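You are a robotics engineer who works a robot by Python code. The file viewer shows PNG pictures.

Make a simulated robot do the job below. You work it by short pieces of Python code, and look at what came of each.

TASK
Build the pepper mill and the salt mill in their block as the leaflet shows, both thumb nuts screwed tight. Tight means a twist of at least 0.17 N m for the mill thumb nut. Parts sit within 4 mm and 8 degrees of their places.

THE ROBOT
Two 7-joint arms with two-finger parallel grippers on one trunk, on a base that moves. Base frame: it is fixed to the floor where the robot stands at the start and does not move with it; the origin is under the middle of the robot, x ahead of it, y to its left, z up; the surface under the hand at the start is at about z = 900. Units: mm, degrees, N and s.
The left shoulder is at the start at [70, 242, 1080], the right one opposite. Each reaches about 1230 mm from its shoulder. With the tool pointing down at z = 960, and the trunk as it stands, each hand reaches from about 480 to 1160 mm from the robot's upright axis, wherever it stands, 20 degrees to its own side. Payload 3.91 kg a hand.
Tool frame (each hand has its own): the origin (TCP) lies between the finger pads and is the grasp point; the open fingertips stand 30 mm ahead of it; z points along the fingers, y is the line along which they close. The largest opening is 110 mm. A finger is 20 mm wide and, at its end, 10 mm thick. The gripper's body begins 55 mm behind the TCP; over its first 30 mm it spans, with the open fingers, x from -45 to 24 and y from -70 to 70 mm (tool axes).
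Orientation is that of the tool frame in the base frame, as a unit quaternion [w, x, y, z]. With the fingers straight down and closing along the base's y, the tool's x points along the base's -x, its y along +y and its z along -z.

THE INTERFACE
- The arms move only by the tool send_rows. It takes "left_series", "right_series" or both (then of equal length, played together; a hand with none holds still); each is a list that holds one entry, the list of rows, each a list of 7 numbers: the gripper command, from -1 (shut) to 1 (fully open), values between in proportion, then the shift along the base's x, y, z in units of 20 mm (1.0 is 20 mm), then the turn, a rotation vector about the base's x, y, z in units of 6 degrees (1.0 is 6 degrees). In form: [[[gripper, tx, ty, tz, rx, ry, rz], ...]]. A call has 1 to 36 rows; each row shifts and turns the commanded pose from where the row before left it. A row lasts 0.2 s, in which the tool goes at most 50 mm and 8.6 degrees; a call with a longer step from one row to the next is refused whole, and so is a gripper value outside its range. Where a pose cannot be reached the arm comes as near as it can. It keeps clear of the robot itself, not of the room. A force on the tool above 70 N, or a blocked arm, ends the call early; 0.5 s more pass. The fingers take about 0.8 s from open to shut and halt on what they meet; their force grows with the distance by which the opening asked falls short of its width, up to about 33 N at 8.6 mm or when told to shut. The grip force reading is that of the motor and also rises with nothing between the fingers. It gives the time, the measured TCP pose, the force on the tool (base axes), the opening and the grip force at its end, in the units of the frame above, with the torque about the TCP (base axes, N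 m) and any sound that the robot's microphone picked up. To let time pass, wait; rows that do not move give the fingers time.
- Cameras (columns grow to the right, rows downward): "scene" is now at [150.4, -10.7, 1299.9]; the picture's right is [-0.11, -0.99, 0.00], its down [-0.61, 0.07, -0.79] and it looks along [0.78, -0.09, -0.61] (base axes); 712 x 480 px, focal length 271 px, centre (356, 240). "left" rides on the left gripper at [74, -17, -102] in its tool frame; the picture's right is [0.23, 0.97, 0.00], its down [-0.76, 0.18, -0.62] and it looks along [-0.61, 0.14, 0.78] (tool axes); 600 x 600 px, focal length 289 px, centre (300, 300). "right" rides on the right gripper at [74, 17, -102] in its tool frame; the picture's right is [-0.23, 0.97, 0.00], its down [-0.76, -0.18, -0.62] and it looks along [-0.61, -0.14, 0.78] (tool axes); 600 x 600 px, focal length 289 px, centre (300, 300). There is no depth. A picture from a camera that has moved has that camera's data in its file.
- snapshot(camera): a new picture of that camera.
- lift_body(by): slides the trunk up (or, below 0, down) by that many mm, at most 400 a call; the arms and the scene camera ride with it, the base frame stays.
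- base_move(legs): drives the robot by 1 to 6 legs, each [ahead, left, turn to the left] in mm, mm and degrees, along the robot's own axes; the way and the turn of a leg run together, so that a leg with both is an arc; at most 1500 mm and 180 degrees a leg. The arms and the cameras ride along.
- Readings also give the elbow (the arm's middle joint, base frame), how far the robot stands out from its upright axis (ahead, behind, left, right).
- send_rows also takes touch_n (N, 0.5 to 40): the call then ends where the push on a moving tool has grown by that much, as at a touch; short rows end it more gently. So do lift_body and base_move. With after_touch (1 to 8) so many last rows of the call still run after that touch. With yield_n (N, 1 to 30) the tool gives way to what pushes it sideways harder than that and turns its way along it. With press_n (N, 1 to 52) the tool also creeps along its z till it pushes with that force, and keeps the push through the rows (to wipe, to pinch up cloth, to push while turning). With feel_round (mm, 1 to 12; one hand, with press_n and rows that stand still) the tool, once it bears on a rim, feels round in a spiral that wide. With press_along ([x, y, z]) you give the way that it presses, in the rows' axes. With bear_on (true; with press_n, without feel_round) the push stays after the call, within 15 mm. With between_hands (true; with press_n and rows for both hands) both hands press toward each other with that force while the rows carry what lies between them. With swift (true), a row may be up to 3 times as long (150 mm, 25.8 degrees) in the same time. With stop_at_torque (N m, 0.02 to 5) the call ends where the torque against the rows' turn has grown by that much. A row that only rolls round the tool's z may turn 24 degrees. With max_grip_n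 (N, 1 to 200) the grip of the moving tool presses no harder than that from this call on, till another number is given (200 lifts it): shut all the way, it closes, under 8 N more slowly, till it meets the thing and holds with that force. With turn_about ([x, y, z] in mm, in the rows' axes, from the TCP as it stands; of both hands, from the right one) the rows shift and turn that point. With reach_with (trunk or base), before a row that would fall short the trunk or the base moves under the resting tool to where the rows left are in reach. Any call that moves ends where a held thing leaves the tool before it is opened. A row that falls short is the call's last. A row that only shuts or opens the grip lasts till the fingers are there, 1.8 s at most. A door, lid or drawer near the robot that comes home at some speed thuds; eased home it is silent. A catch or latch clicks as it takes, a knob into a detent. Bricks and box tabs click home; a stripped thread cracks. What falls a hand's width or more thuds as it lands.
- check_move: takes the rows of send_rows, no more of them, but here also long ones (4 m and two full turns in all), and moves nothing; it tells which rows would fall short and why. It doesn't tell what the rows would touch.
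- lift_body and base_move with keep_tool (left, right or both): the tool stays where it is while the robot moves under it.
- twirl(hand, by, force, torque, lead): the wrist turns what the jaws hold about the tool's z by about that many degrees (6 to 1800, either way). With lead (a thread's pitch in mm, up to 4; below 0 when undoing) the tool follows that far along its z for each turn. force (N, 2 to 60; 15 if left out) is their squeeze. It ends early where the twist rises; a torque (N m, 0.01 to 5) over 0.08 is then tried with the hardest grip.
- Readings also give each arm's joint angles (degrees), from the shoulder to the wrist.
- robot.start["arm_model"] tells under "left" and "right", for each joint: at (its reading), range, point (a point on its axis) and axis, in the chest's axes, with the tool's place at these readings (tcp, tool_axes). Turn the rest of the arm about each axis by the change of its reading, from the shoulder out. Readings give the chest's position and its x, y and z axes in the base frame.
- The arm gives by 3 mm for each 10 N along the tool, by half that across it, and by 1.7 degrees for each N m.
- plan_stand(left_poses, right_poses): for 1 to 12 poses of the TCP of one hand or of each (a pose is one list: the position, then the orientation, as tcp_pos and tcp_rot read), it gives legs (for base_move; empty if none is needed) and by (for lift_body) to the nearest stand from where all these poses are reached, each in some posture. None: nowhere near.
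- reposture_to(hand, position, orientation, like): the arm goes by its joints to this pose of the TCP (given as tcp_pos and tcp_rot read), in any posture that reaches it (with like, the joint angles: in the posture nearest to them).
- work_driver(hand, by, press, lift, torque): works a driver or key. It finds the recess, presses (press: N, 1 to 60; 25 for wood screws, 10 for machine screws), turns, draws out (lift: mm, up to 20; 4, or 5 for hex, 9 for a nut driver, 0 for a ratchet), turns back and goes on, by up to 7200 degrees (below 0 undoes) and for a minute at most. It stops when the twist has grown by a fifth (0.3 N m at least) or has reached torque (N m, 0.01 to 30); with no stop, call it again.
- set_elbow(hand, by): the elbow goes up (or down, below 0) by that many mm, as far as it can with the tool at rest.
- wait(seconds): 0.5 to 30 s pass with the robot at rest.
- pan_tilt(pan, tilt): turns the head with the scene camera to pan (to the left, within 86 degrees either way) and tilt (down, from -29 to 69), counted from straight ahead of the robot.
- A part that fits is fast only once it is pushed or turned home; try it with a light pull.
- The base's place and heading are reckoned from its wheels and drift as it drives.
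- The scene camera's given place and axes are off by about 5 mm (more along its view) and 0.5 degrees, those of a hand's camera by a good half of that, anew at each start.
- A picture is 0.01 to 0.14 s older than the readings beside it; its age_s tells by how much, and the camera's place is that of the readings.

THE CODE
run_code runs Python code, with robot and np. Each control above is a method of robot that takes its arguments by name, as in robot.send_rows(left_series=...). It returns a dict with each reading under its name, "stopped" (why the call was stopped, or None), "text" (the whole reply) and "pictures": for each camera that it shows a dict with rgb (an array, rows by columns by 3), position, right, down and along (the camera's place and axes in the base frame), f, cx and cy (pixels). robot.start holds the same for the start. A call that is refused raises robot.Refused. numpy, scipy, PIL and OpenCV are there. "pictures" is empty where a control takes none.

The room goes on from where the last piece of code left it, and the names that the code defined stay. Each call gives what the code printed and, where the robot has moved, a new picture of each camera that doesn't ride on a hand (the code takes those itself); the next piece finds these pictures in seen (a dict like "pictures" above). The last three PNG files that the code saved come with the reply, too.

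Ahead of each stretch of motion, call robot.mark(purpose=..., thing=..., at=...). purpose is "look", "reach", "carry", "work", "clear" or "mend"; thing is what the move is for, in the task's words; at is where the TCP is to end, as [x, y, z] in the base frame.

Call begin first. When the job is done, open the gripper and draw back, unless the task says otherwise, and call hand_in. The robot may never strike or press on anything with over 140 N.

Request:
begin()

```text
The code runs in /workdir/runs/start0.
clock: 0.0
left_tcp_pos: [609.9, 197.4, 1217.8]
left_tcp_rot: [-0.001, 0.0, 1.0, 0.0]
left_wrist_force: [-0.5, 0.6, -0.2]
left_torque: [0.01, -0.02, 0.0]
left_opening: 109.8
left_gripper_force: 0.1
left_joint angles: [103.8, 47.4, -66.9, 114.5, -66.2, 115.2, -105.7]
left_elbow: [443.9, 616.7, 1187.0]
right_tcp_pos: [664.1, -305.1, 1222.5]
right_tcp_rot: [0.0, 0.0, 1.0, 0.0]
right_wrist_force: [-0.4, -0.4, -0.7]
right_torque: [-0.01, -0.01, -0.02]
right_opening: 109.9
right_gripper_force: 0.0
right_joint angles: [107.4, 55.1, -73.6, 107.5, -70.0, 115.3, -121.6]
right_elbow: [389.4, -667.4, 1193.4]
trunk travel left (down, up): [-525.0, 415.0]
robot x, y, heading: [-0.8, 4.4, -0.1]
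stands out: [728.0, 270.0, 708.0, 758.0]
chest position: [9.1, -0.4, 1078.1]
chest axes: [[1.0, 0.0, -0.0089], [0.0, 1.0, 0.0006], [0.0089, -0.0006, 1.0]]
head pan, tilt: [-6.4, 37.4]
at 0 s; pictures: scene
```

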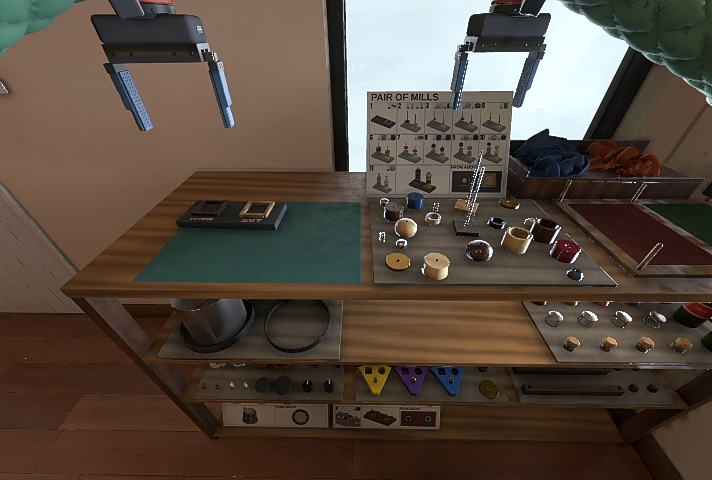

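```python
from PIL import Image
import json
print(robot.start.keys())
print(robot.start['arm_model'])
def save(p,name,box=None,s=1):
    im=Image.fromarray(p['rgb'])
    if box: im=im.crop(box)
    if s!=1: im=im.resize((int(im.width*s),int(im.height*s)),Image.LANCZOS)
    im.save(name)
sc=robot.start['pictures']['scene']
print({k:v for k,v in sc.items() if k!='rgb'})
r=robot.snapshot(camera='right'); pr0=r['pictures']['right']
l=robot.snapshot(camera='left'); pl0=l['pictures']['left']
print({k:v for k,v in pr0.items() if k!='rgb'})
save(sc,'a.png',(350,80,620,300),4)
save(pr0,'b.png',None,2)
save(pl0,'c.png',None,2)
```

```text
dict_keys(['stopped', 'text', 'clock', 'left_tcp_pos', 'left_tcp_rot', 'left_wrist_force', 'left_torque', 'left_opening', 'left_gripper_force', 'left_joint angles', 'left_elbow', 'right_tcp_pos', 'right_tcp_rot', 'right_wrist_force', 'right_torque', 'right_opening', 'right_gripper_force', 'right_joint angles', 'right_elbow', 'trunk travel left (down, up)', 'robot x, y, heading', 'stands out', 'chest position', 'chest axes', 'head pan, tilt', 'pictures', 'arm_model'])
{'left': {'at': [103.75, 47.44, -66.86, 114.46, -66.25, 115.19, -105.67], 'range': [[-66.0, 170.0], [-23.0, 147.0], [-147.0, 147.0], [2.0, 144.0], [-164.0, 164.0], [-115.0, 115.0], [-172.0, 172.0]], 'point': [[60.4, 156.5, 1.2], [60.4, 243.2, 1.1], [166.8, 362.7, 28.1], [435.7, 618.4, 111.3], [504.5, 494.7, 194.1], [585.3, 199.0, 340.1], [586.2, 199.0, 285.1]], 'axis': [[0.0, -1.0, 0.0006], [-0.2463, 0.0006, 0.9692], [-0.6556, -0.7366, -0.1662], [0.507, -0.2663, -0.8198], [-0.2379, 0.8709, -0.4301], [0.9625, 0.2709, 0.016], [-0.0167, 0.0005, 0.9999]], 'slides': [False, False, False, False, False, False, False], 'tcp': [588.5, 198.9, 150.1], 'tool_axes': [[-0.9999, -0.0008, -0.0167],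 [-0.0008, 1.0, -0.0005], [0.0167, -0.0005, -0.9999]]}, 'right': {'at': [107.42, 55.09, -73.56, 107.51, -69.98, 115.29, -121.61], 'range': [[-66.0, 170.0], [-23.0, 147.0], [-147.0, 147.0], [2.0, 144.0], [-164.0, 164.0], [-115.0, 115.0], [-172.0, 172.0]], 'point': [[60.4, -155.2, 1.4], [60.4, -241.8, 1.4], [148.8, -374.9, 30.1], [379.4, -664.9, 115.9], [480.6, -564.7, 197.3], [639.1, -303.2, 344.7], [640.0, -303.3, 289.7]], 'axis': [[0.0, -1.0, 0.0006], [0.3079, -0.0006, -0.9514], [0.5444, -0.82, 0.1767], [-0.5161, -0.1614, 0.8412], [0.4667, 0.7704, 0.4342], [-0.8515, 0.5242, -0.0148], [0.0168, -0.0011, -0.9999]], 'slides': [False, False, False, False, False, False, False], 'tcp': [642.3, -303.4, 154.7], 'tool_axes': [[-0.9999, 0.0, -0.0168], [0.0, 1.0, -0.0011], [0.0168, -0.0011, -0.9999]]}}
{'position': array([ 150.4,  -10.7, 1299.9]), 'right': array([-1.111e-01, -9.938e-01,  4.000e-04]), 'down': array([-0.6103,  0.0679, -0.7893]), 'along': array([ 0.7844, -0.0879, -0.614 ]), 'f': 270.6, 'cx': 356.0, 'cy': 240.0, 'age_s': 0.048}
{'position': array([ 590.3, -287.1, 1323.4]), 'right': array([ 0.2286,  0.9735, -0.0012]), 'down': array([ 0.7626, -0.1784,  0.6218]), 'along': array([ 0.6051, -0.143 , -0.7832]), 'f': 289.0, 'cx': 300.0, 'cy': 300.0, 'age_s': 0.021}
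at 0 s; pictures: a.png, b.png, c.png
```

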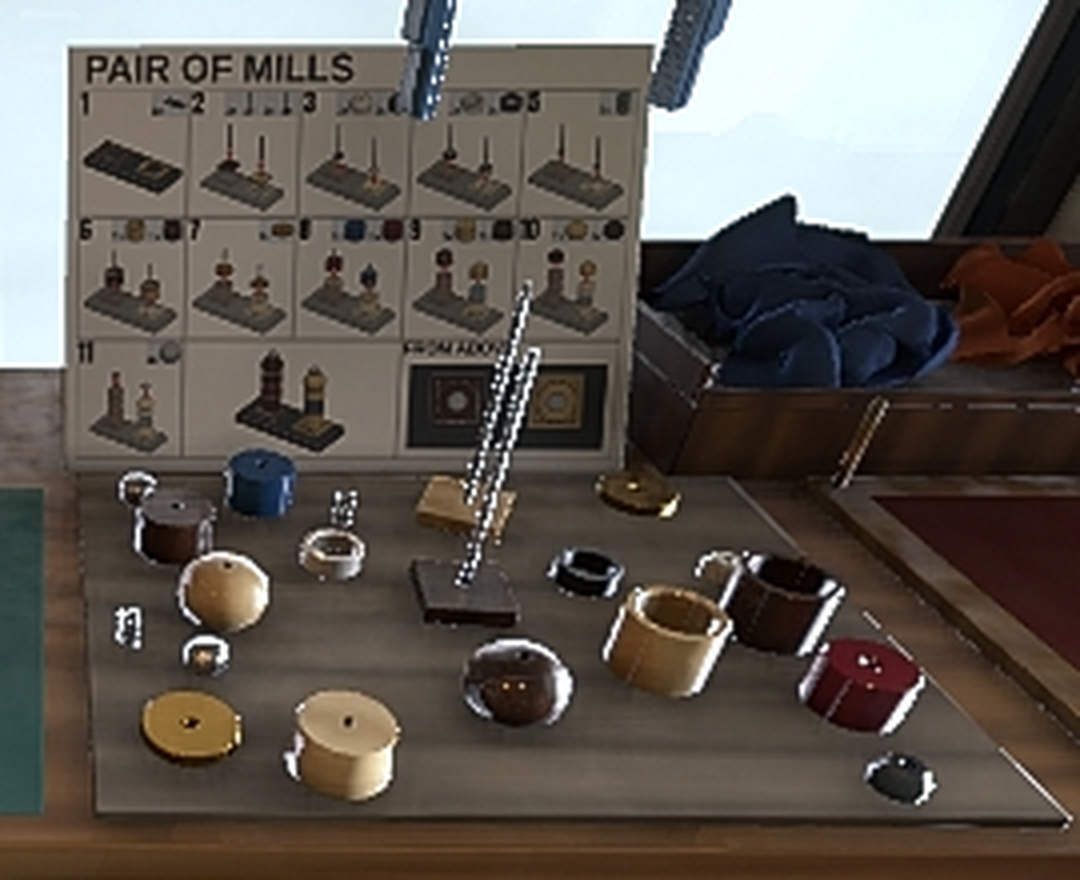

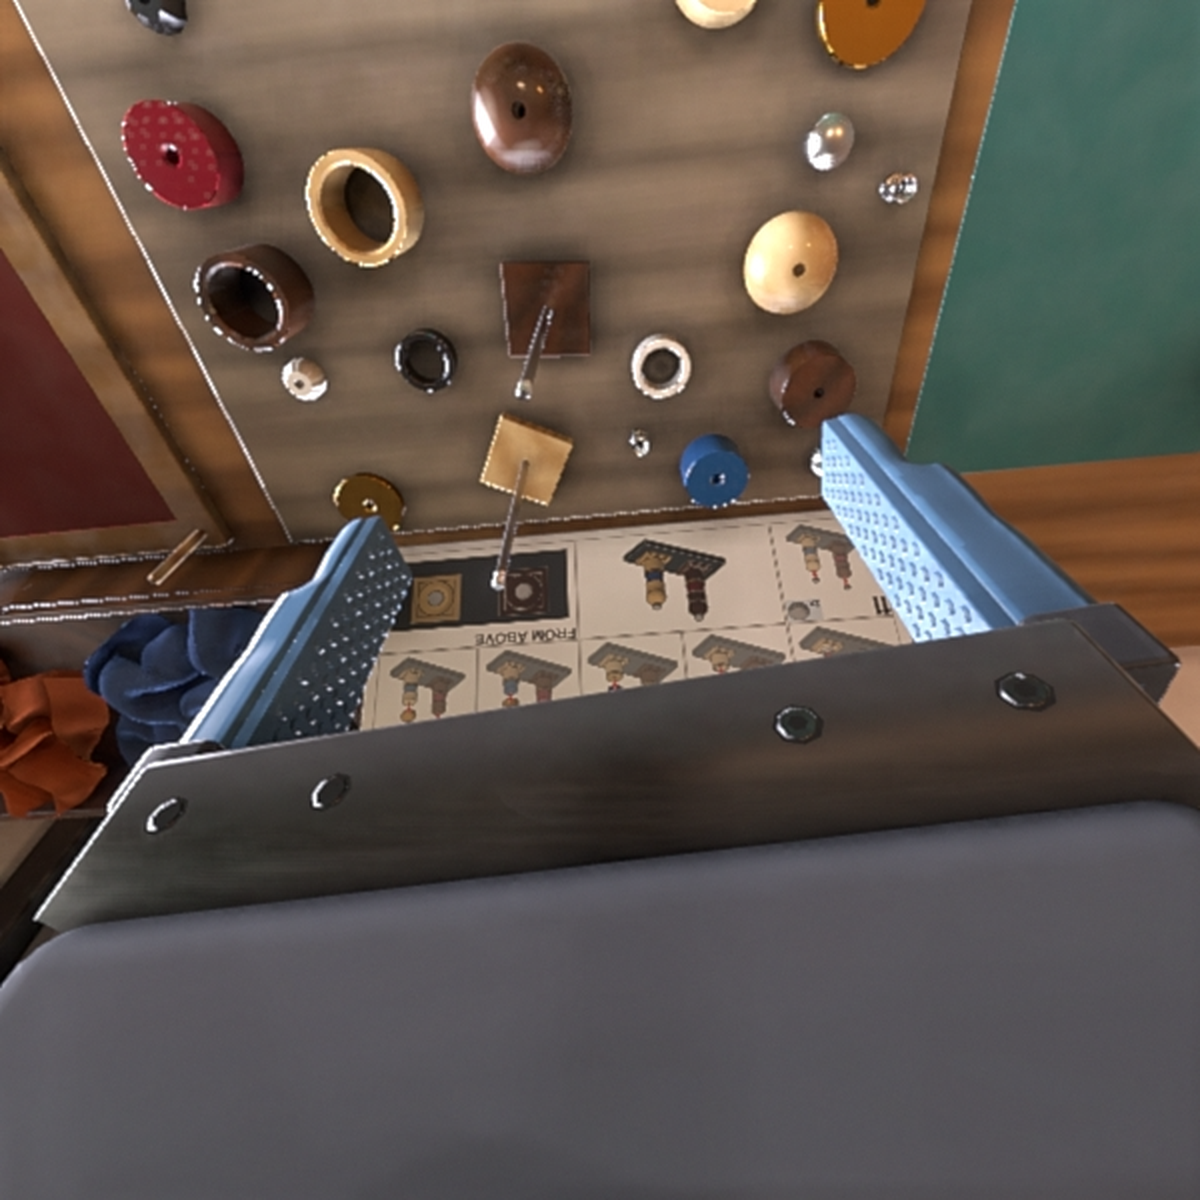

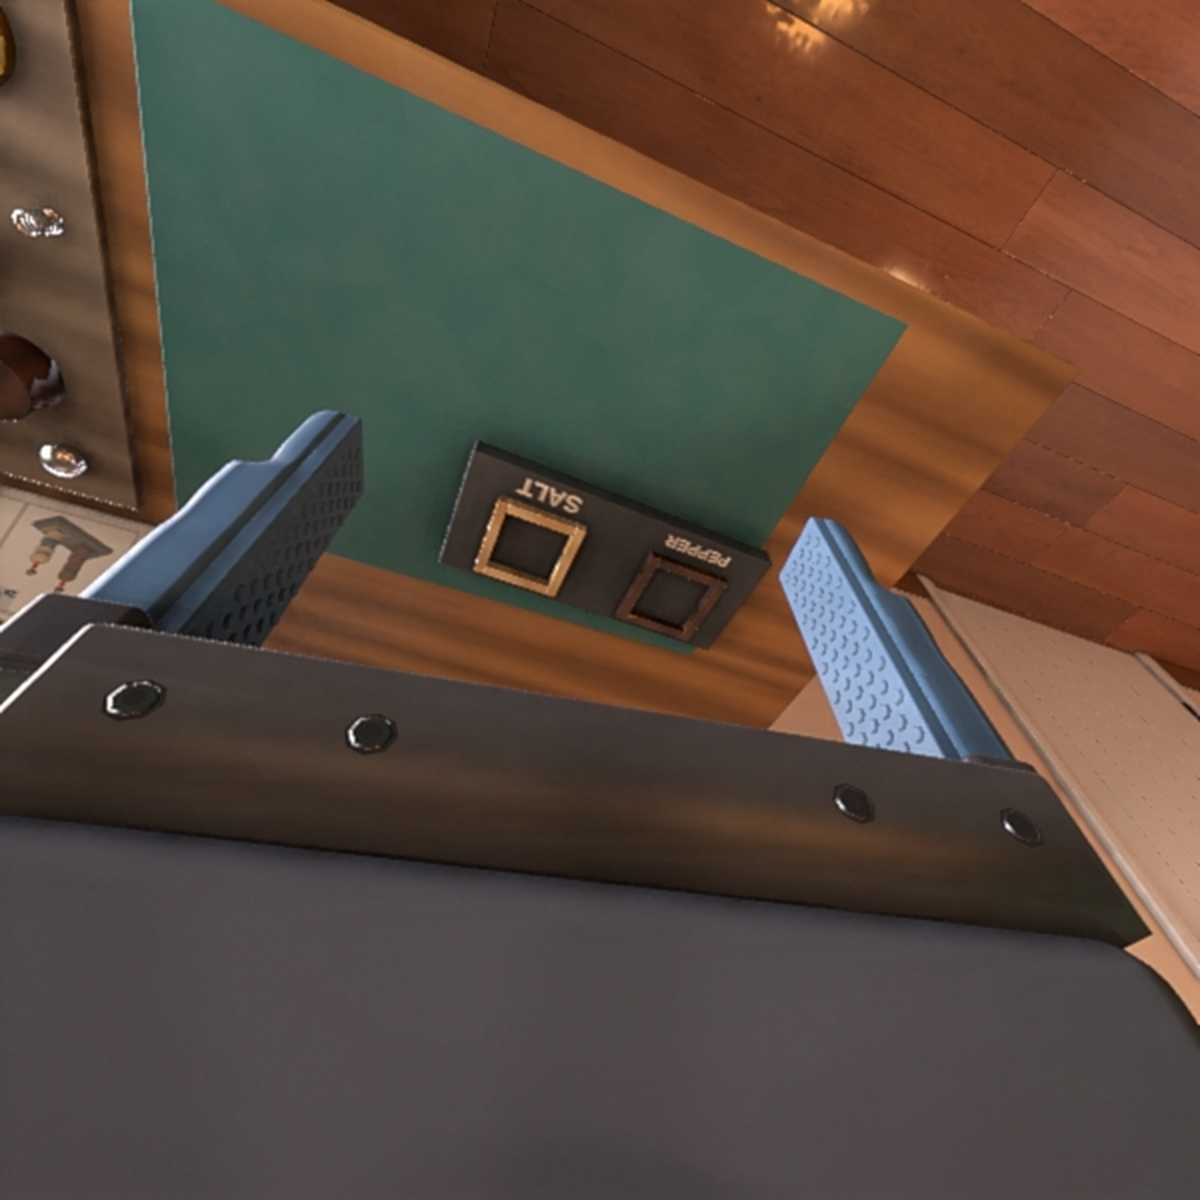

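```python
def ray(p,u,v):
    d=np.array(p['along'])+np.array(p['right'])*(u-p['cx'])/p['f']+np.array(p['down'])*(v-p['cy'])/p['f']
    return np.array(p['position'],float),d/np.linalg.norm(d)
def onz(p,u,v,z):
    o,d=ray(p,u,v); return o+d*(z-o[2])/d[2]
def proj(p,X):
    X=np.array(X,float)-np.array(p['position']); z=X@np.array(p['along'])
    return np.stack([p['cx']+p['f']*(X@np.array(p['right']))/z,p['cy']+p['f']*(X@np.array(p['down']))/z],-1)
def tri(obs):
    A=np.zeros((3,3));b=np.zeros(3)
    for p,u,v in obs:
        o,d=ray(p,u,v);M=np.eye(3)-np.outer(d,d);A+=M;b+=M@o
    X=np.linalg.solve(A,b)
    return X,[np.round(proj(p,X)-[u,v],1) for p,u,v in obs]
for n,(u,v) in dict(leafL=(366,197),leafR=(506,197),trayFL=(374,283),trayFR=(618,286),blockFL=(178,227),blockFR=(277,230),tabFL=(62,291),tabBL=(196,172)).items():
    print(n,onz(sc,u,v,900).round())
print(tri([(sc,350+527/4,80+285/4),(pr0,499/2,580/2)]))
print(tri([(sc,350+533/4,80+350/4),(pr0,523/2,390/2)]))
print(tri([(sc,350+190/4,80+722/4),(pr0,872/2,0)]))
print(tri([(sc,350+260/4,80+463/4),(pr0,717/2,479/2)]))
print(tri([(sc,350+870/4,80+662/4),(pr0,170/2,155/2)]))
save(sc,'a.png',(362,88,518,200),8)
save(pr0,'b.png',(170,250,470,370),5)
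save(sc,'c.png',(160,180,310,240),8)
```

```text
leafL [ 868. -122.  900.]
leafR [ 822. -543.  900.]
trayFL [518. -88. 900.]
trayFR [ 457. -566.  900.]
blockFL [766. 380. 900.]
blockFR [724. 126. 900.]
tabFL [564. 516. 900.]
tabBL [1115.  453.  900.]
(array([ 761.51540381, -385.00942712, 1067.47061101]), [array([-0.2, -0. ]), array([-0.3, -0.1])])
(array([ 665.22519027, -339.87640179, 1068.71729243]), [array([-0.2, -0. ]), array([-0.4, -0.1])])
(array([ 566.72409446, -144.75032842,  912.21682135]), [array([-0.7, -0.4]), array([-1.6, -0.7])])
(array([ 799.46175972, -248.53187995,  934.23897114]), [array([-0.1, -0.1]), array([-0.3, -0.1])])
(array([ 544.49258386, -508.99157511,  937.74318965]), [array([ 0.8, -0.1]), array([1.6, 0.5])])
at 0 s; pictures: a.png, b.png, c.png
```

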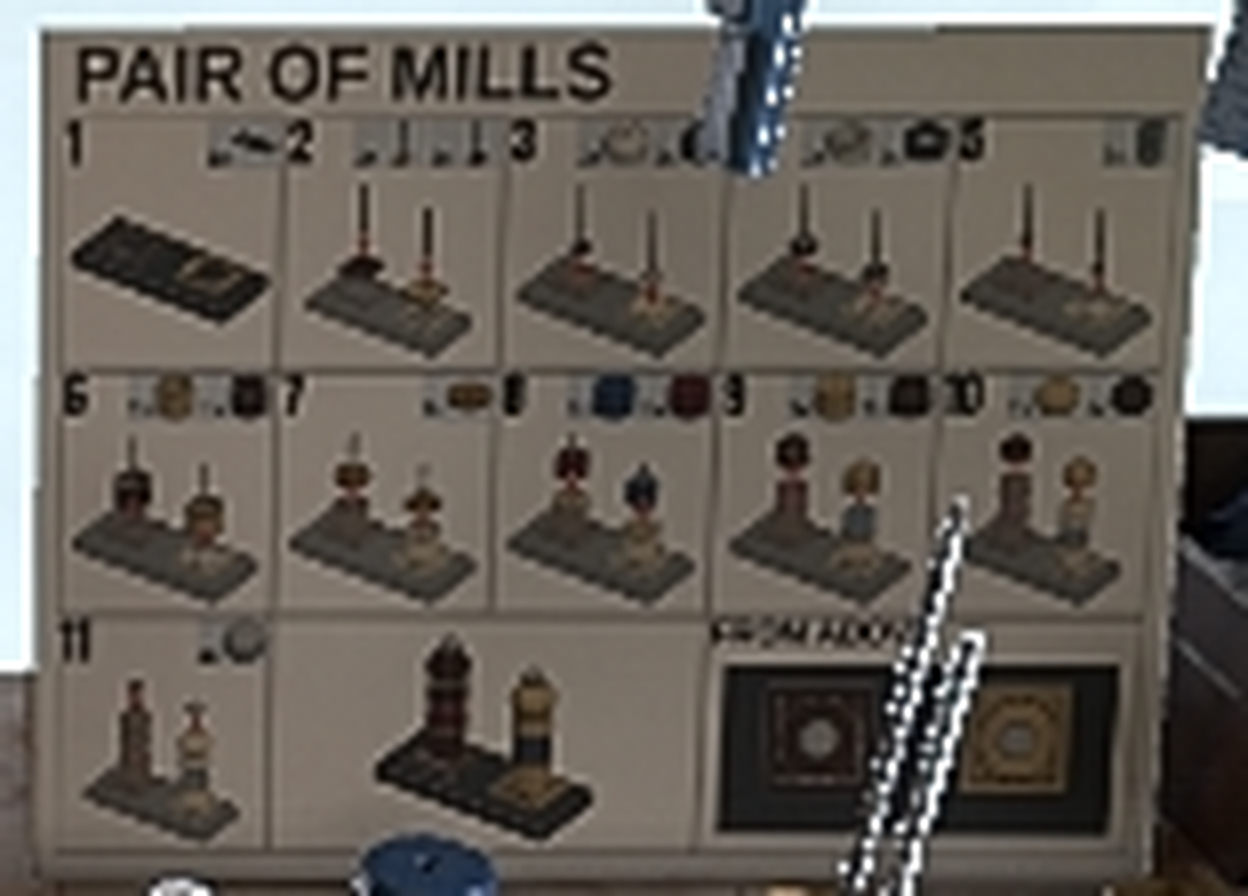

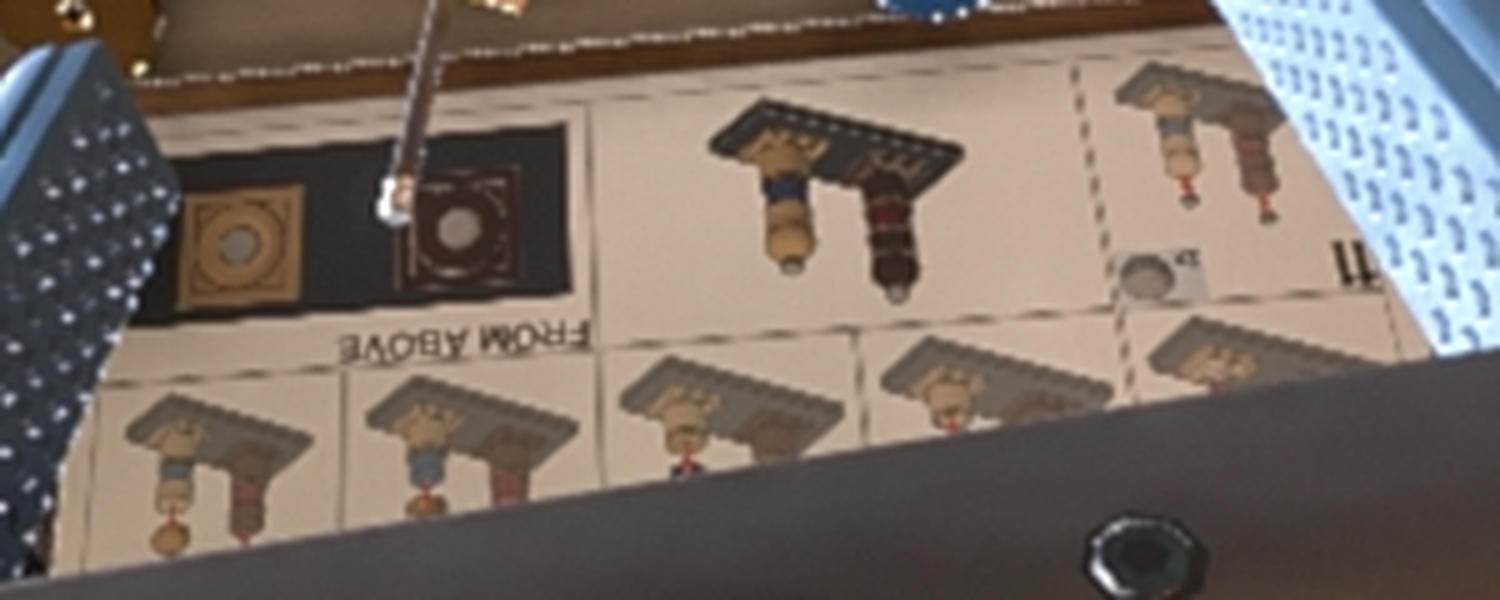

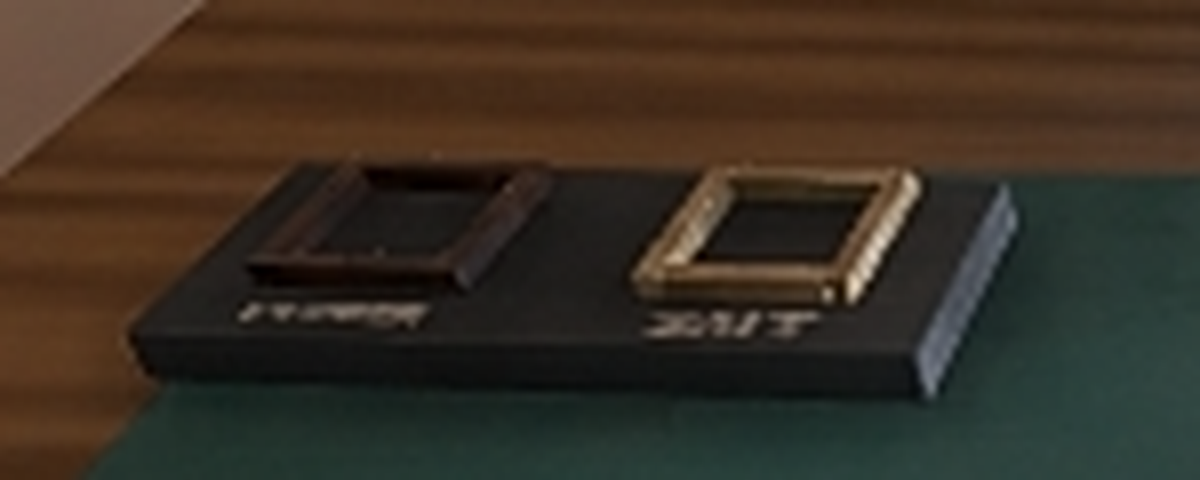

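```python
import cv2
from scipy.spatial.transform import Rotation as Rot
def ortho(p,z,xr,yr,s=2.0):
    # top view: image up = +x, image right = -y
    xs=np.arange(xr[1],xr[0],-1/s); ys=np.arange(yr[1],yr[0],-1/s)
    Y,X=np.meshgrid(ys,xs)
    uv=proj(p,np.stack([X,Y,np.full_like(X,z)],-1)).astype(np.float32)
    return cv2.remap(p['rgb'],uv[...,0]-0.5,uv[...,1]-0.5,cv2.INTER_CUBIC)
def grid(im,xr,yr,s,step=50):
    im=im.copy()
    for x in range(int(np.ceil(xr[0]/step)*step),int(xr[1]),step):
        v=int(round((xr[1]-x)*s)); cv2.line(im,(0,v),(12,v),(255,255,0),1); cv2.putText(im,str(x),(14,v+4),0,0.4,(255,255,0),1)
        for y in range(int(np.ceil(yr[0]/step)*step),int(yr[1]),step):
            u=int(round((yr[1]-y)*s)); cv2.drawMarker(im,(u,v),(0,255,255),0,5,1)
    for y in range(int(np.ceil(yr[0]/step)*step),int(yr[1]),step):
        u=int(round((yr[1]-y)*s)); cv2.line(im,(u,0),(u,12),(255,255,0),1); cv2.putText(im,str(y),(u-12,24),0,0.4,(255,255,0),1)
    return im
xr=(450,900);yr=(-600,-60)
Image.fromarray(grid(ortho(pr0,905,xr,yr,2.2),xr,yr,2.2)).save('a.png')
xr2=(650,900);yr2=(80,420)
Image.fromarray(grid(ortho(pl0,922,xr2,yr2,3),xr2,yr2,3)).save('b.png')
save(sc,'c.png',(80,0,260,140),6)
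```

```text
at 0 s; pictures: a.png, b.png, c.png
```

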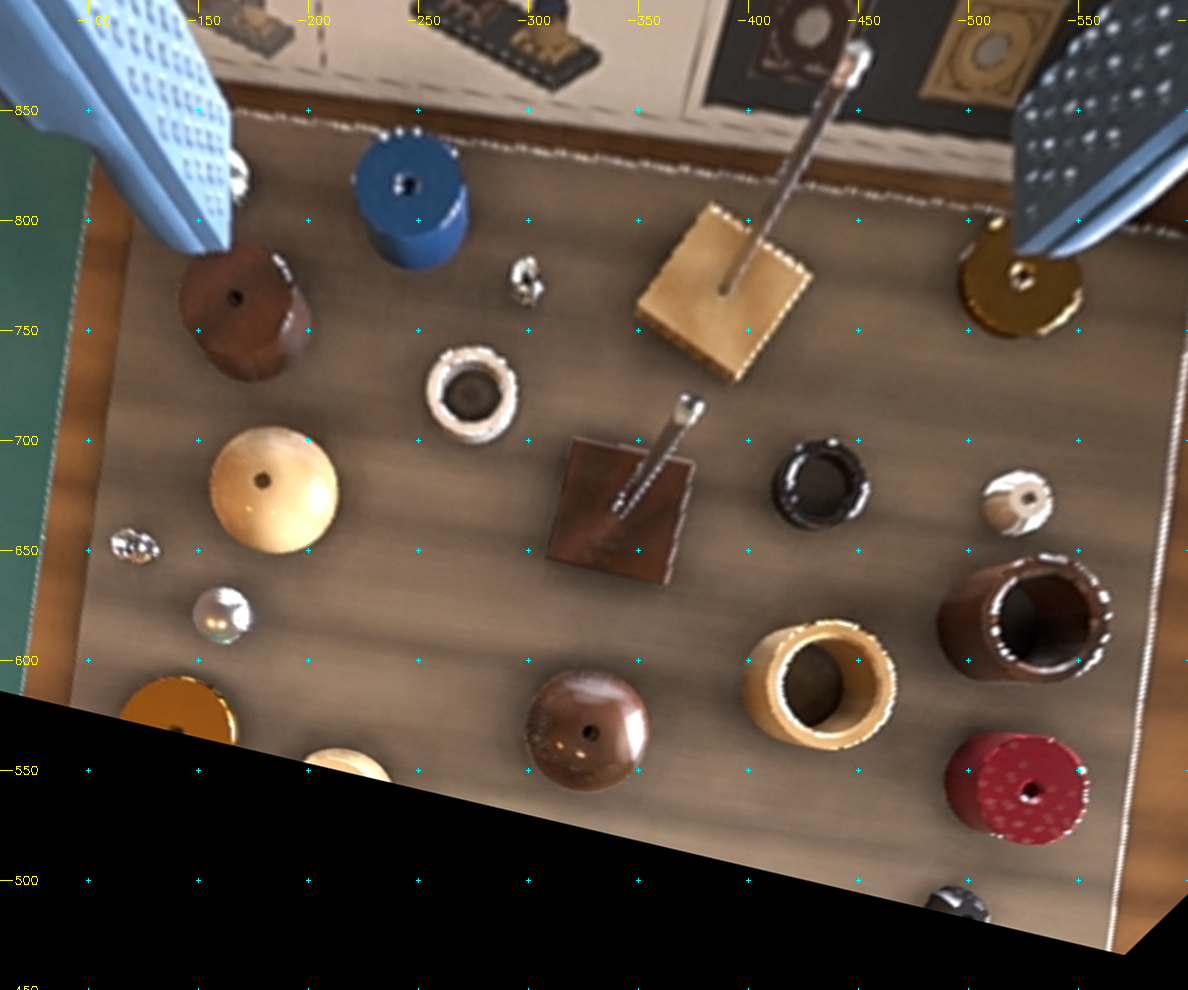

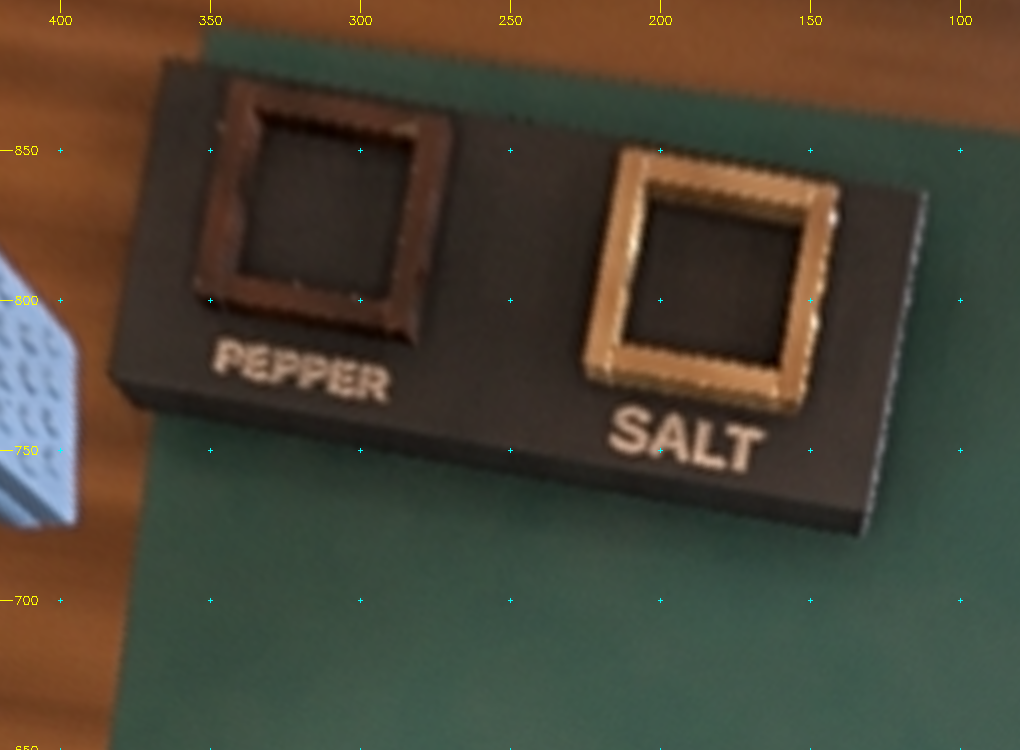

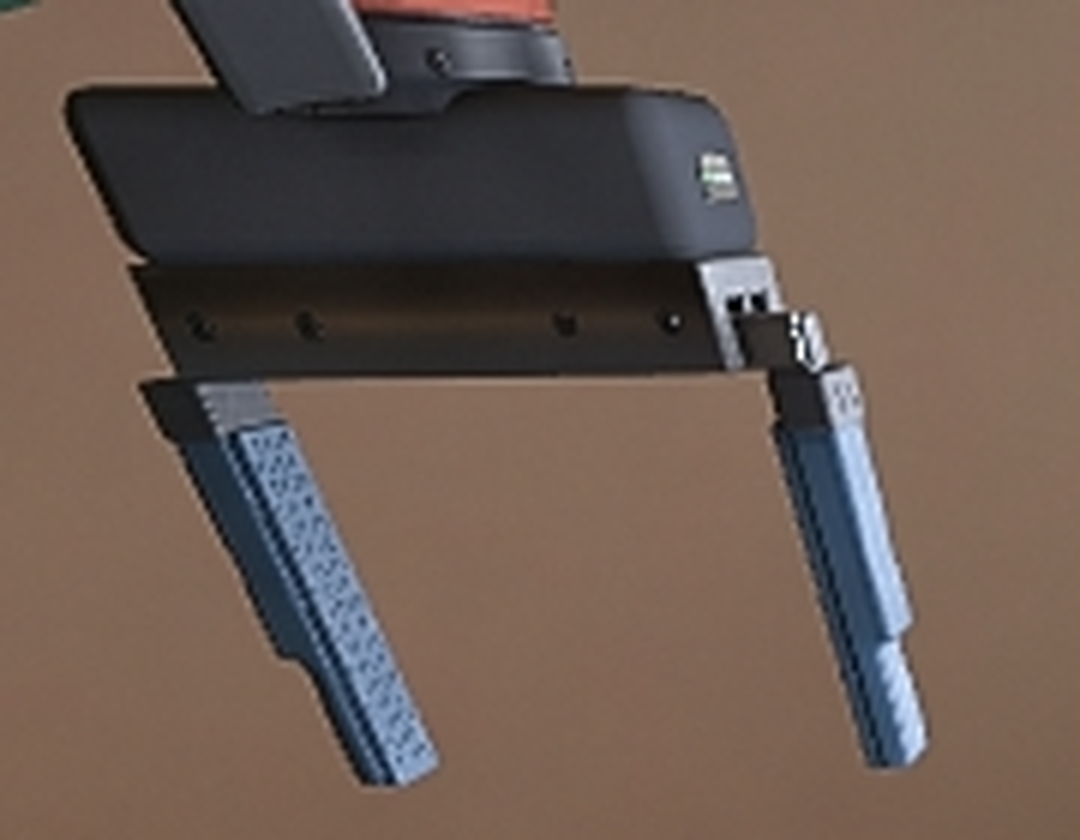

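```python
from scipy.spatial.transform import Slerp
from scipy.optimize import least_squares
ST=dict(robot.start)
def upd(r):
    for k,v in r.items():
        if k not in('pictures',): ST[k]=v
    return r
def q2R(q): return Rot.from_quat([q[1],q[2],q[3],q[0]])
def R2q(R):
    q=R.as_quat(); return [float(q[3]),float(q[0]),float(q[1]),float(q[2])]
def pose(h='right'): return np.array(ST[h+'_tcp_pos'],float),q2R(ST[h+'_tcp_rot'])
def ori(head,tilt):
    # camera on the upper/forward side; tool leans by tilt from straight down toward heading
    t=np.radians(tilt)
    z=np.array([np.sin(t),0,-np.cos(t)]); x=np.array([np.cos(t),0,np.sin(t)]); y=np.cross(z,x)
    return Rot.from_euler('z',head,degrees=True)*Rot.from_matrix(np.c_[x,y,z])
def g(op): return float(np.clip(op/55.0-1,-1,1))
def torows(P,Rs,G):
    rows=[]
    for i in range(1,len(P)):
        d=(P[i]-P[i-1])/20; rv=(Rs[i]*Rs[i-1].inv()).as_rotvec(degrees=True)/6
        rows.append([float(G[i])]+[float(a) for a in d]+[float(a) for a in rv])
    return rows
def chk(h,wps,gr=1):
    p,R=pose(h); P=[p];Rs=[R]
    for q,S in wps: P.append(np.array(q,float));Rs.append(S)
    r=robot.check_move(**{h+'_series':[torows(P,Rs,[gr]*len(P))]})
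    return r['text']
AM=robot.start['arm_model']
def fk(h,q,full=False):
    m=AM[h]; R=np.eye(3); t=np.zeros(3); pts=[]
    for i in range(7):
        a=np.array(m['axis'][i]);a=a/np.linalg.norm(a); c=np.array(m['point'][i])
        pts.append(R@c+t)
        Ri=Rot.from_rotvec(a*np.radians(q[i]-m['at'][i])).as_matrix()
        t=t+R@(c-Ri@c); R=R@Ri
    C=np.array(ST['chest axes']).T; c0=np.array(ST['chest position'])
    p=C@(R@np.array(m['tcp'])+t)+c0; Rt=C@R@np.array(m['tool_axes']).T
    if full: return p,Rt,[C@x+c0 for x in pts]
    return p,Rt
print(fk('right',AM['right']['at'],True))
print(chk('right',[((680,-305,1210),ori(120,0)),((690,-305,1190),ori(60,15)),((700,-320,1170),ori(0,65))]))
print(chk('right',[((680,-305,1210),ori(120,0)),((690,-305,1190),ori(60,15)),((700,-320,1170),ori(0,65)),((650,-340,1000),ori(0,45)),((650,-340,1150),ori(0,45)),((810,310,1150),ori(0,45)),((810,310,960),ori(0,45)),((810,310,1150),ori(0,45)),((470,-495,1150),ori(0,45)),((470,-495,930),ori(0,45)),((470,-495,1150),ori(0,45)),((550,-140,930),ori(0,45)),((830,310,1140),ori(0,0))]))
```

```text
(array([ 652.77683, -303.89282, 1226.90149]), array([[-1.00004952e+00, -9.79000000e-06,  7.90089000e-03],
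       [ 1.00800000e-05,  1.00000066e+00, -5.00060000e-04],
       [-7.90089000e-03, -5.00000000e-04, -1.00005018e+00]]), [array([  69.51246, -155.60084, 1078.86932]), array([  69.51246, -242.20084, 1078.81736]), array([ 158.16789, -375.31806, 1106.65074]), array([ 389.53151, -665.36954, 1190.2244 ]), array([ 491.45597, -565.21838, 1270.78384]), array([ 651.26783, -303.80682, 1416.93009]), array([ 651.67833, -303.87382, 1361.92202])])
every row is in reach
right hand would fall short: row 6, 7, 8, 9, 10, 11, 12, 13 (row 6: the arm would meet the other arm; short by 234.0 mm and 0.0 degrees; another posture of the arm reaches the last pose; with reach_with the robot looks for a place from which the rows are in reach)
at 0 s; pictures: scene
```

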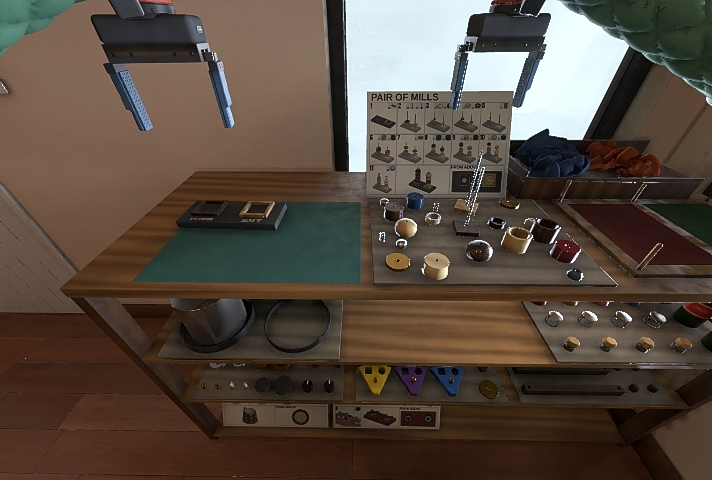

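```python
def dense(p0,R0,wps,rad=40):
    P=[np.array(p0,float)]+[np.array(w[0],float) for w in wps]; Q=[R0]+[w[1] for w in wps]
    n=len(P)-1; sl=Slerp(np.arange(n+1),Rot.concatenate(Q))
    L=[np.linalg.norm(P[i+1]-P[i]) for i in range(n)]
    ss=np.linspace(0,n,120*n+1); out=[]
    for s in ss:
        i=min(int(s),n-1); out.append(P[i]+(P[i+1]-P[i])*(s-i))
    out=np.array(out)
    for k in range(1,n):
        r=wps[k-1][2] if len(wps[k-1])>2 else rad
        if r<=0 or L[k-1]<1e-6 or L[k]<1e-6: continue
        a=min(r/L[k-1],0.5); b=min(r/L[k],0.5)
        A=P[k]+(P[k-1]-P[k])*a; B=P[k]+(P[k+1]-P[k])*b
        m=(ss>k-a)&(ss<k+b); t=((ss[m]-(k-a))/(a+b))[:,None]
        out[m]=(1-t)**2*A+2*t*(1-t)*P[k]+t**2*B
    return ss,out,sl
def plan(h,wps,v=42,w=8.0,rad=40,n=None,start=None,ease=2.0):
    p0,R0=start if start else pose(h)
    ss,P,sl=dense(p0,R0,wps,rad); Q=sl(ss)
    c=np.maximum(np.linalg.norm(np.diff(P,axis=0),axis=1)/v,np.degrees((Q[1:]*Q[:-1].inv()).magnitude())/w)+1e-9
    C=np.r_[0,np.cumsum(c)]; T=C[-1]
    N=n or max(1,int(np.ceil(T+ease)))
    k=np.arange(N)+0.5
    sp=np.minimum(1,np.minimum(k,N-k)/max(ease,1e-6)); tt=np.r_[0,np.cumsum(sp)]/sp.sum()*T
    si=np.clip(np.interp(tt,C,ss),0,ss[-1])
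    PP=np.c_[[np.interp(si,ss,P[:,j]) for j in range(3)]].T
    return PP,sl(si)
def gsched(g0,g1,N,a=0,b=None):
    b=N if b is None else b
    return [g0+(g1-g0)*float(np.clip((i-a)/max(b-a,1),0,1)) for i in range(N+1)]
GR={'left':1.0,'right':1.0}
def brief(r,h='right'):
    print('t',r.get('clock'),'stop',r.get('stopped'),'pos',r[h+'_tcp_pos'],'F',r[h+'_wrist_force'],'T',r[h+'_torque'],'op',r[h+'_opening'],'gf',r[h+'_gripper_force'])
    known=('clock','left_','right_','trunk travel','robot x','stands out','chest','head pan')
    ex=[l for l in r['text'].split('\n') if l.strip() and not l.startswith(known)]
    if ex: print('   >>',' | '.join(ex))
def send(h,rows,**kw):
    r=None
    for i in range(0,len(rows),36):
        r=upd(robot.send_rows(**{h+'_series':[rows[i:i+36]]},**kw)); GR[h]=rows[i:i+36][-1][0]; brief(r,h)
        if r['stopped']: break
    return r
def go(h,wps,grip=None,ga=0,gb=None,v=42,w=8.0,rad=40,ease=2.0,n=None,**kw):
    P,Q=plan(h,wps,v,w,rad,n=n,ease=ease); N=len(P)-1
    G=gsched(GR[h],GR[h] if grip is None else grip,N,ga,gb)
    return send(h,torows(P,Q,G),**kw)
PICS=[]
def snap(c='right',tag=''):
    r=robot.snapshot(camera=c); p=dict(r['pictures'][c]); p['tag']=tag; p['cam']=c
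    if c!='scene':
        p['tcp']=np.array(ST[c+'_tcp_pos']); p['q']=list(ST[c+'_tcp_rot']); p['op']=ST[c+'_opening']
    PICS.append(p); return p
for p_,c in((pr0,'right'),(pl0,'left')):
    p_['tcp']=np.array(ST[c+'_tcp_pos']);p_['q']=list(ST[c+'_tcp_rot']);p_['op']=ST[c+'_opening'];p_['cam']=c
print(r.keys())
def chk2(wl,wr):
    out={}
    for h,wps in(('left',wl),('right',wr)):
        p,R=pose(h); P=[p];Rs=[R]
        for q,S in wps: P.append(np.array(q,float));Rs.append(S)
        out[h+'_series']=[torows(P,Rs,[1]*len(P))]
    return robot.check_move(**out)['text']
LP=((735,490,1085),ori(-70+180,-55))
print(LP[1].as_matrix().round(2))
wr=[((680,-305,1210),ori(120,0)),((690,-305,1190),ori(60,15)),((700,-320,1170),ori(0,65)),((650,-340,1000),ori(0,45)),((650,-340,1150),ori(0,45)),((810,310,1150),ori(0,45)),((810,310,960),ori(0,45)),((810,310,1150),ori(0,45)),((470,-495,1150),ori(0,45)),((470,-495,930),ori(0,45))]
print(chk2([LP]*len(wr),wr))
wr=wr[:6]+[((550,-140,930),ori(0,45)),((830,310,1140),ori(0,0)),((810,180,1140),ori(0,0))]
print(chk2([LP]*len(wr),wr))
```

```text
dict_keys(['stopped', 'text', 'taken', 'pictures'])
[[-0.2   0.94  0.28]
 [ 0.54  0.34 -0.77]
 [-0.82  0.   -0.57]]
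left hand would fall short: row 1, 2, 3, 4, 5, 6, 7, 8, 9, 10 (row 1: joint 7 at its end (1 is at the shoulder); short by 141.0 mm and 36.0 degrees; another posture of the arm reaches the last pose; with reach_with the robot looks for a place from which the rows are in reach)
right hand would fall short: row 7, 8, 10 (row 7: the arm would meet the other arm; short by 96.0 mm and 0.0 degrees; the last pose is in reach with the trunk moved by 150.0 mm; with reach_with the robot looks for a place from which the rows are in reach)
left hand would fall short: row 1, 2, 3, 4, 5, 6, 7, 8, 9 (row 1: joint 7 at its end (1 is at the shoulder); short by 141.0 mm and 36.0 degrees; another posture of the arm reaches the last pose; with reach_with the robot looks for a place from which the rows are in reach)
right hand would fall short: row 7 (row 7: joint 4 at its end (1 is at the shoulder); short by 48.0 mm and 0.0 degrees; another posture of the arm reaches the last pose; with reach_with the robot looks for a place from which the rows are in reach)
at 0 s; pictures: scene
```

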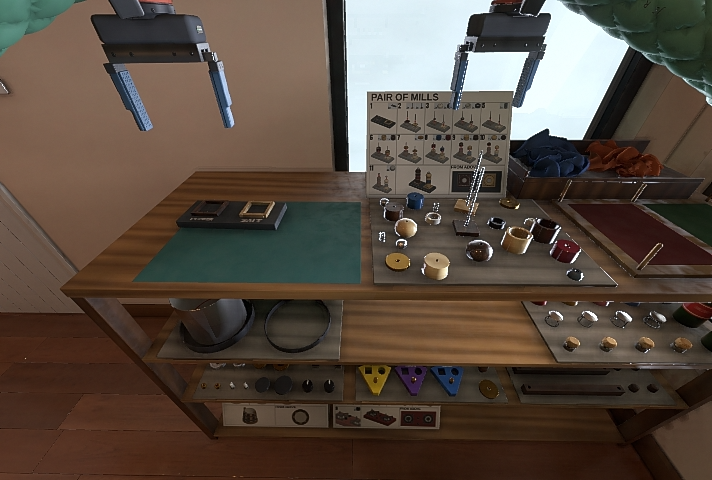

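```python
def ik(h,p,R,q0,dz=0,qn=None):
    m=AM[h]; lo,hi=np.array(m['range']).T; Rm=R.as_matrix(); qn=np.array(q0 if qn is None else qn,float)
    def f(q):
        a,B=fk(h,q); a=a+[0,0,dz]
        return np.r_[a-p,Rot.from_matrix(B@Rm.T).as_rotvec(degrees=True)*5,0.02*(q-qn)]
    s=least_squares(f,np.clip(q0,lo+1e-3,hi-1e-3),bounds=(lo,hi))
    return s.x,np.linalg.norm(s.fun[:6])
def follow(h,wps,dz):
    q=np.array(ST[h+'_joint angles']); p,R=pose(h)
    for w in wps:
        P,Q=plan(h,[w],v=120,w=25,start=(p,R),ease=0.01)
        for a,b in zip(P,Q): q,e=ik(h,a,b,q,dz)
        p,R=np.array(w[0],float),w[1]
        print(w[0],q.round(),round(e,1),'elbow',(fk(h,q,True)[2][3]+[0,0,dz]).round())
wr=[((680,-305,1210),ori(120,0)),((690,-305,1190),ori(60,15)),((700,-320,1170),ori(0,65)),((650,-340,1000),ori(0,45)),((810,310,1150),ori(0,45)),((810,310,960),ori(0,45)),((470,-495,930),ori(0,45)),((550,-140,930),ori(0,45)),((600,-120,930),ori(40,45)),((600,-120,930),ori(-40,45)),((830,310,1140),ori(0,0)),((810,180,1140),ori(0,0))]
for dz in(220,):
    print(dz); follow('right',wr,dz)
    follow('left',[((650,300,1200),ori(-120,0)),((700,450,1120),ori(-80,40)),((735,490,1040),ori(-65,80))],dz)
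    follow('left',[((650,300,1200),ori(-200,0)),((735,490,1085),ori(120,-55))],dz)
    follow('left',[((650,300,1200),ori(-200,0)),((700,470,1085),ori(130,-45))],dz)
```

```text
220
(680, -305, 1210) [ 94.  60. -83. 115. -84.  98. -64.] 0.0 elbow [ 372. -692. 1323.]
(690, -305, 1190) [ 91.  65. -82. 117. -84.  83.  -8.] 0.0 elbow [ 333. -716. 1306.]
(700, -320, 1170) [  72.   72.  -77.  135. -158.   66.   77.] 0.0 elbow [ 264. -745. 1245.]
(650, -340, 1000) [  65.   73.  -84.  133. -152.   63.   75.] 0.0 elbow [ 242. -750. 1221.]
(810, 310, 1150) [  81.   -3.  -81.   85. -145.   93.   81.] 0.0 elbow [ 602. -181. 1219.]
(810, 310, 960) [  71.   -3.  -90.   80. -154.   84.   86.] 0.0 elbow [ 579. -180. 1123.]
(470, -495, 930) [ -53.   61.   28.  139. -152.   49.   43.] 0.0 elbow [-105. -725. 1124.]
(550, -140, 930) [  90.   43. -127.  140. -164.   83.  115.] 0.0 elbow [ 485. -590. 1273.]
(600, -120, 930) [  61.   58.  -90.  132. -152.   49.   51.] 0.0 elbow [ 352. -679. 1145.]
(600, -120, 930) [  68.   36.  -98.  127. -151.  115.  127.] 0.0 elbow [ 494. -531. 1125.]
(830, 310, 1140) [  82.   -9.  -72.   59. -107.  102.   66.] 0.0 elbow [ 594. -122. 1237.]
(810, 180, 1140) [  79.    6.  -71.   78. -105.  105.   69.] 0.0 elbow [ 604. -259. 1208.]
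(650, 300, 1200) [ 88.  61. -77. 119. -85. 100. -61.] 0.0 elbow [ 362.  699. 1297.]
(700, 450, 1120) [ 74.  78. -75. 105. -60.  67. -60.] 0.0 elbow [ 217.  763. 1266.]
(735, 490, 1040) [  50.   78.  -68.   96.   -8.   47. -103.] 0.0 elbow [ 188.  765. 1218.]
(650, 300, 1200) [  87.   61.  -75.  119.  -86.  101. -141.] 0.0 elbow [ 363.  698. 1291.]
(735, 490, 1085) [ 126.   76. -147.  116. -112.    8. -172.] 129.7 elbow [ 208.  763. 1360.]
(650, 300, 1200) [  87.   61.  -75.  119.  -86.  101. -141.] 0.0 elbow [ 363.  698. 1291.]
(700, 470, 1085) [ 131.   78. -147.  120. -104.   27. -172.] 83.2 elbow [ 187.  768. 1360.]
at 0 s; pictures: none, as the robot has not moved
```

```python
robot.mark(purpose='reach',thing='pepper mill shaft',at=[665,-340,1020])
r=upd(robot.lift_body(by=220,keep_tool='both')); print(r['text'])
LP=((730,505,1012),ori(-65,87))
wl=[((660,400,1180),ori(-120,25),150),LP]
wr=[((690,-320,1200),ori(90,20),100),((715,-345,1165),ori(0,68))]
print(chk2(wl,wr))
Pl,Ql=plan('left',wl,w=7.5); Pr,Qr=plan('right',wr,w=7.5); print(len(Pl),len(Pr))
```

```text
clock: 4.1
left_tcp_pos: [610.2, 197.5, 1217.5]
left_tcp_rot: [-0.001, 0.0, 1.0, 0.0]
left_wrist_force: [0.8, 0.6, 0.0]
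left_torque: [0.0, -0.01, 0.0]
left_opening: 109.8
left_gripper_force: 0.0
left_joint angles: [88.5, 53.1, -74.2, 125.7, -82.5, 102.3, -106.7]
left_elbow: [422.2, 651.3, 1303.9]
right_tcp_pos: [665.0, -304.0, 1221.2]
right_tcp_rot: [0.0, 0.0, 1.0, 0.0]
right_wrist_force: [-0.2, -0.2, -1.5]
right_torque: [-0.02, -0.01, -0.01]
right_opening: 109.9
right_gripper_force: 0.0
right_joint angles: [93.1, 61.4, -80.2, 118.5, -82.9, 100.1, -122.2]
right_elbow: [362.0, -700.8, 1323.3]
trunk travel left (down, up): [-745.0, 195.0]
robot x, y, heading: [-0.8, 4.4, -0.1]
stands out: [724.0, 270.0, 739.0, 787.0]
chest position: [10.8, -0.1, 1300.3]
chest axes: [[1.0, 0.0, -0.0086], [0.0, 1.0, 0.0006], [0.0086, -0.0006, 1.0]]
head pan, tilt: [-6.4, 37.4]
Traceback (most recent call last):
  File "code7", line 7, in <module>
    print(chk2(wl,wr))
          ~~~~^^^^^^^
  File "code5", line 61, in chk2
    for q,S in wps: P.append(np.array(q,float));Rs.append(S)
        ^^^
ValueError: too many values to unpack (expected 2)
at 4 s; pictures: scene
```

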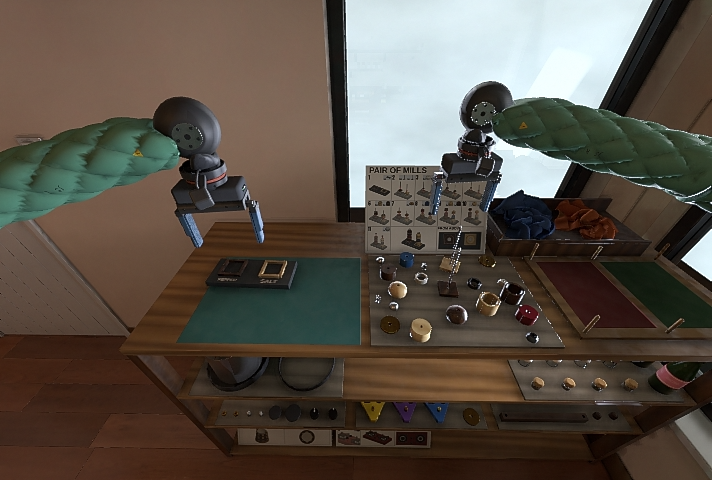

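```python
sc1=seen['scene']
N=max(len(plan('left',wl,w=7.5)[0]),len(plan('right',wr,w=7.5)[0]))-1
Pl,Ql=plan('left',wl,w=7.5,n=N); Pr,Qr=plan('right',wr,w=7.5,n=N)
rl=torows(Pl,Ql,[1]*(N+1)); rr=torows(Pr,Qr,[1]*(N+1))
t=robot.check_move(left_series=[rl],right_series=[rr])['text']; print(N,t)
if 'short' not in t:
    r=upd(robot.send_rows(left_series=[rl],right_series=[rr])); print(r['text'])
    pr1=snap('right','leaflet'); pl1=snap('left','park')
    save(pr1,'a.png',(0,0,600,380),2.5); save(pl1,'b.png',None,1.5)
```

```text
28 every row is in reach
clock: 10.8
left_tcp_pos: [728.2, 506.3, 1014.4]
left_tcp_rot: [0.37, 0.614, -0.391, 0.577]
left_wrist_force: [0.4, 0.6, 0.4]
left_torque: [0.02, 0.0, 0.01]
left_opening: 109.8
left_gripper_force: 0.1
left_joint angles: [46.6, 78.3, -68.6, 93.4, 2.9, 51.5, -114.1]
left_elbow: [182.5, 765.4, 1214.0]
right_tcp_pos: [711.7, -344.6, 1167.5]
right_tcp_rot: [-0.001, 0.83, 0.003, 0.558]
right_wrist_force: [0.1, -0.3, 0.4]
right_torque: [0.0, 0.0, -0.05]
right_opening: 109.9
right_gripper_force: 0.1
right_joint angles: [71.3, 74.9, -77.6, 134.4, -162.8, 60.8, 78.0]
right_elbow: [239.0, -752.8, 1253.1]
left joints allow a turn about the tool's z of: [60.0, -300.0]
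right joints allow a turn about the tool's z of: [100.0, -250.0]
trunk travel left (down, up): [-745.0, 195.0]
robot x, y, heading: [-0.8, 4.4, -0.1]
stands out: [800.0, 270.0, 842.0, 839.0]
chest position: [7.8, 1.0, 1300.8]
chest axes: [[1.0, 0.0, -0.0064], [0.0, 1.0, -0.001], [0.0064, 0.001, 1.0]]
head pan, tilt: [-6.4, 37.4]
at 11 s; pictures: scene, a.png, b.png
```

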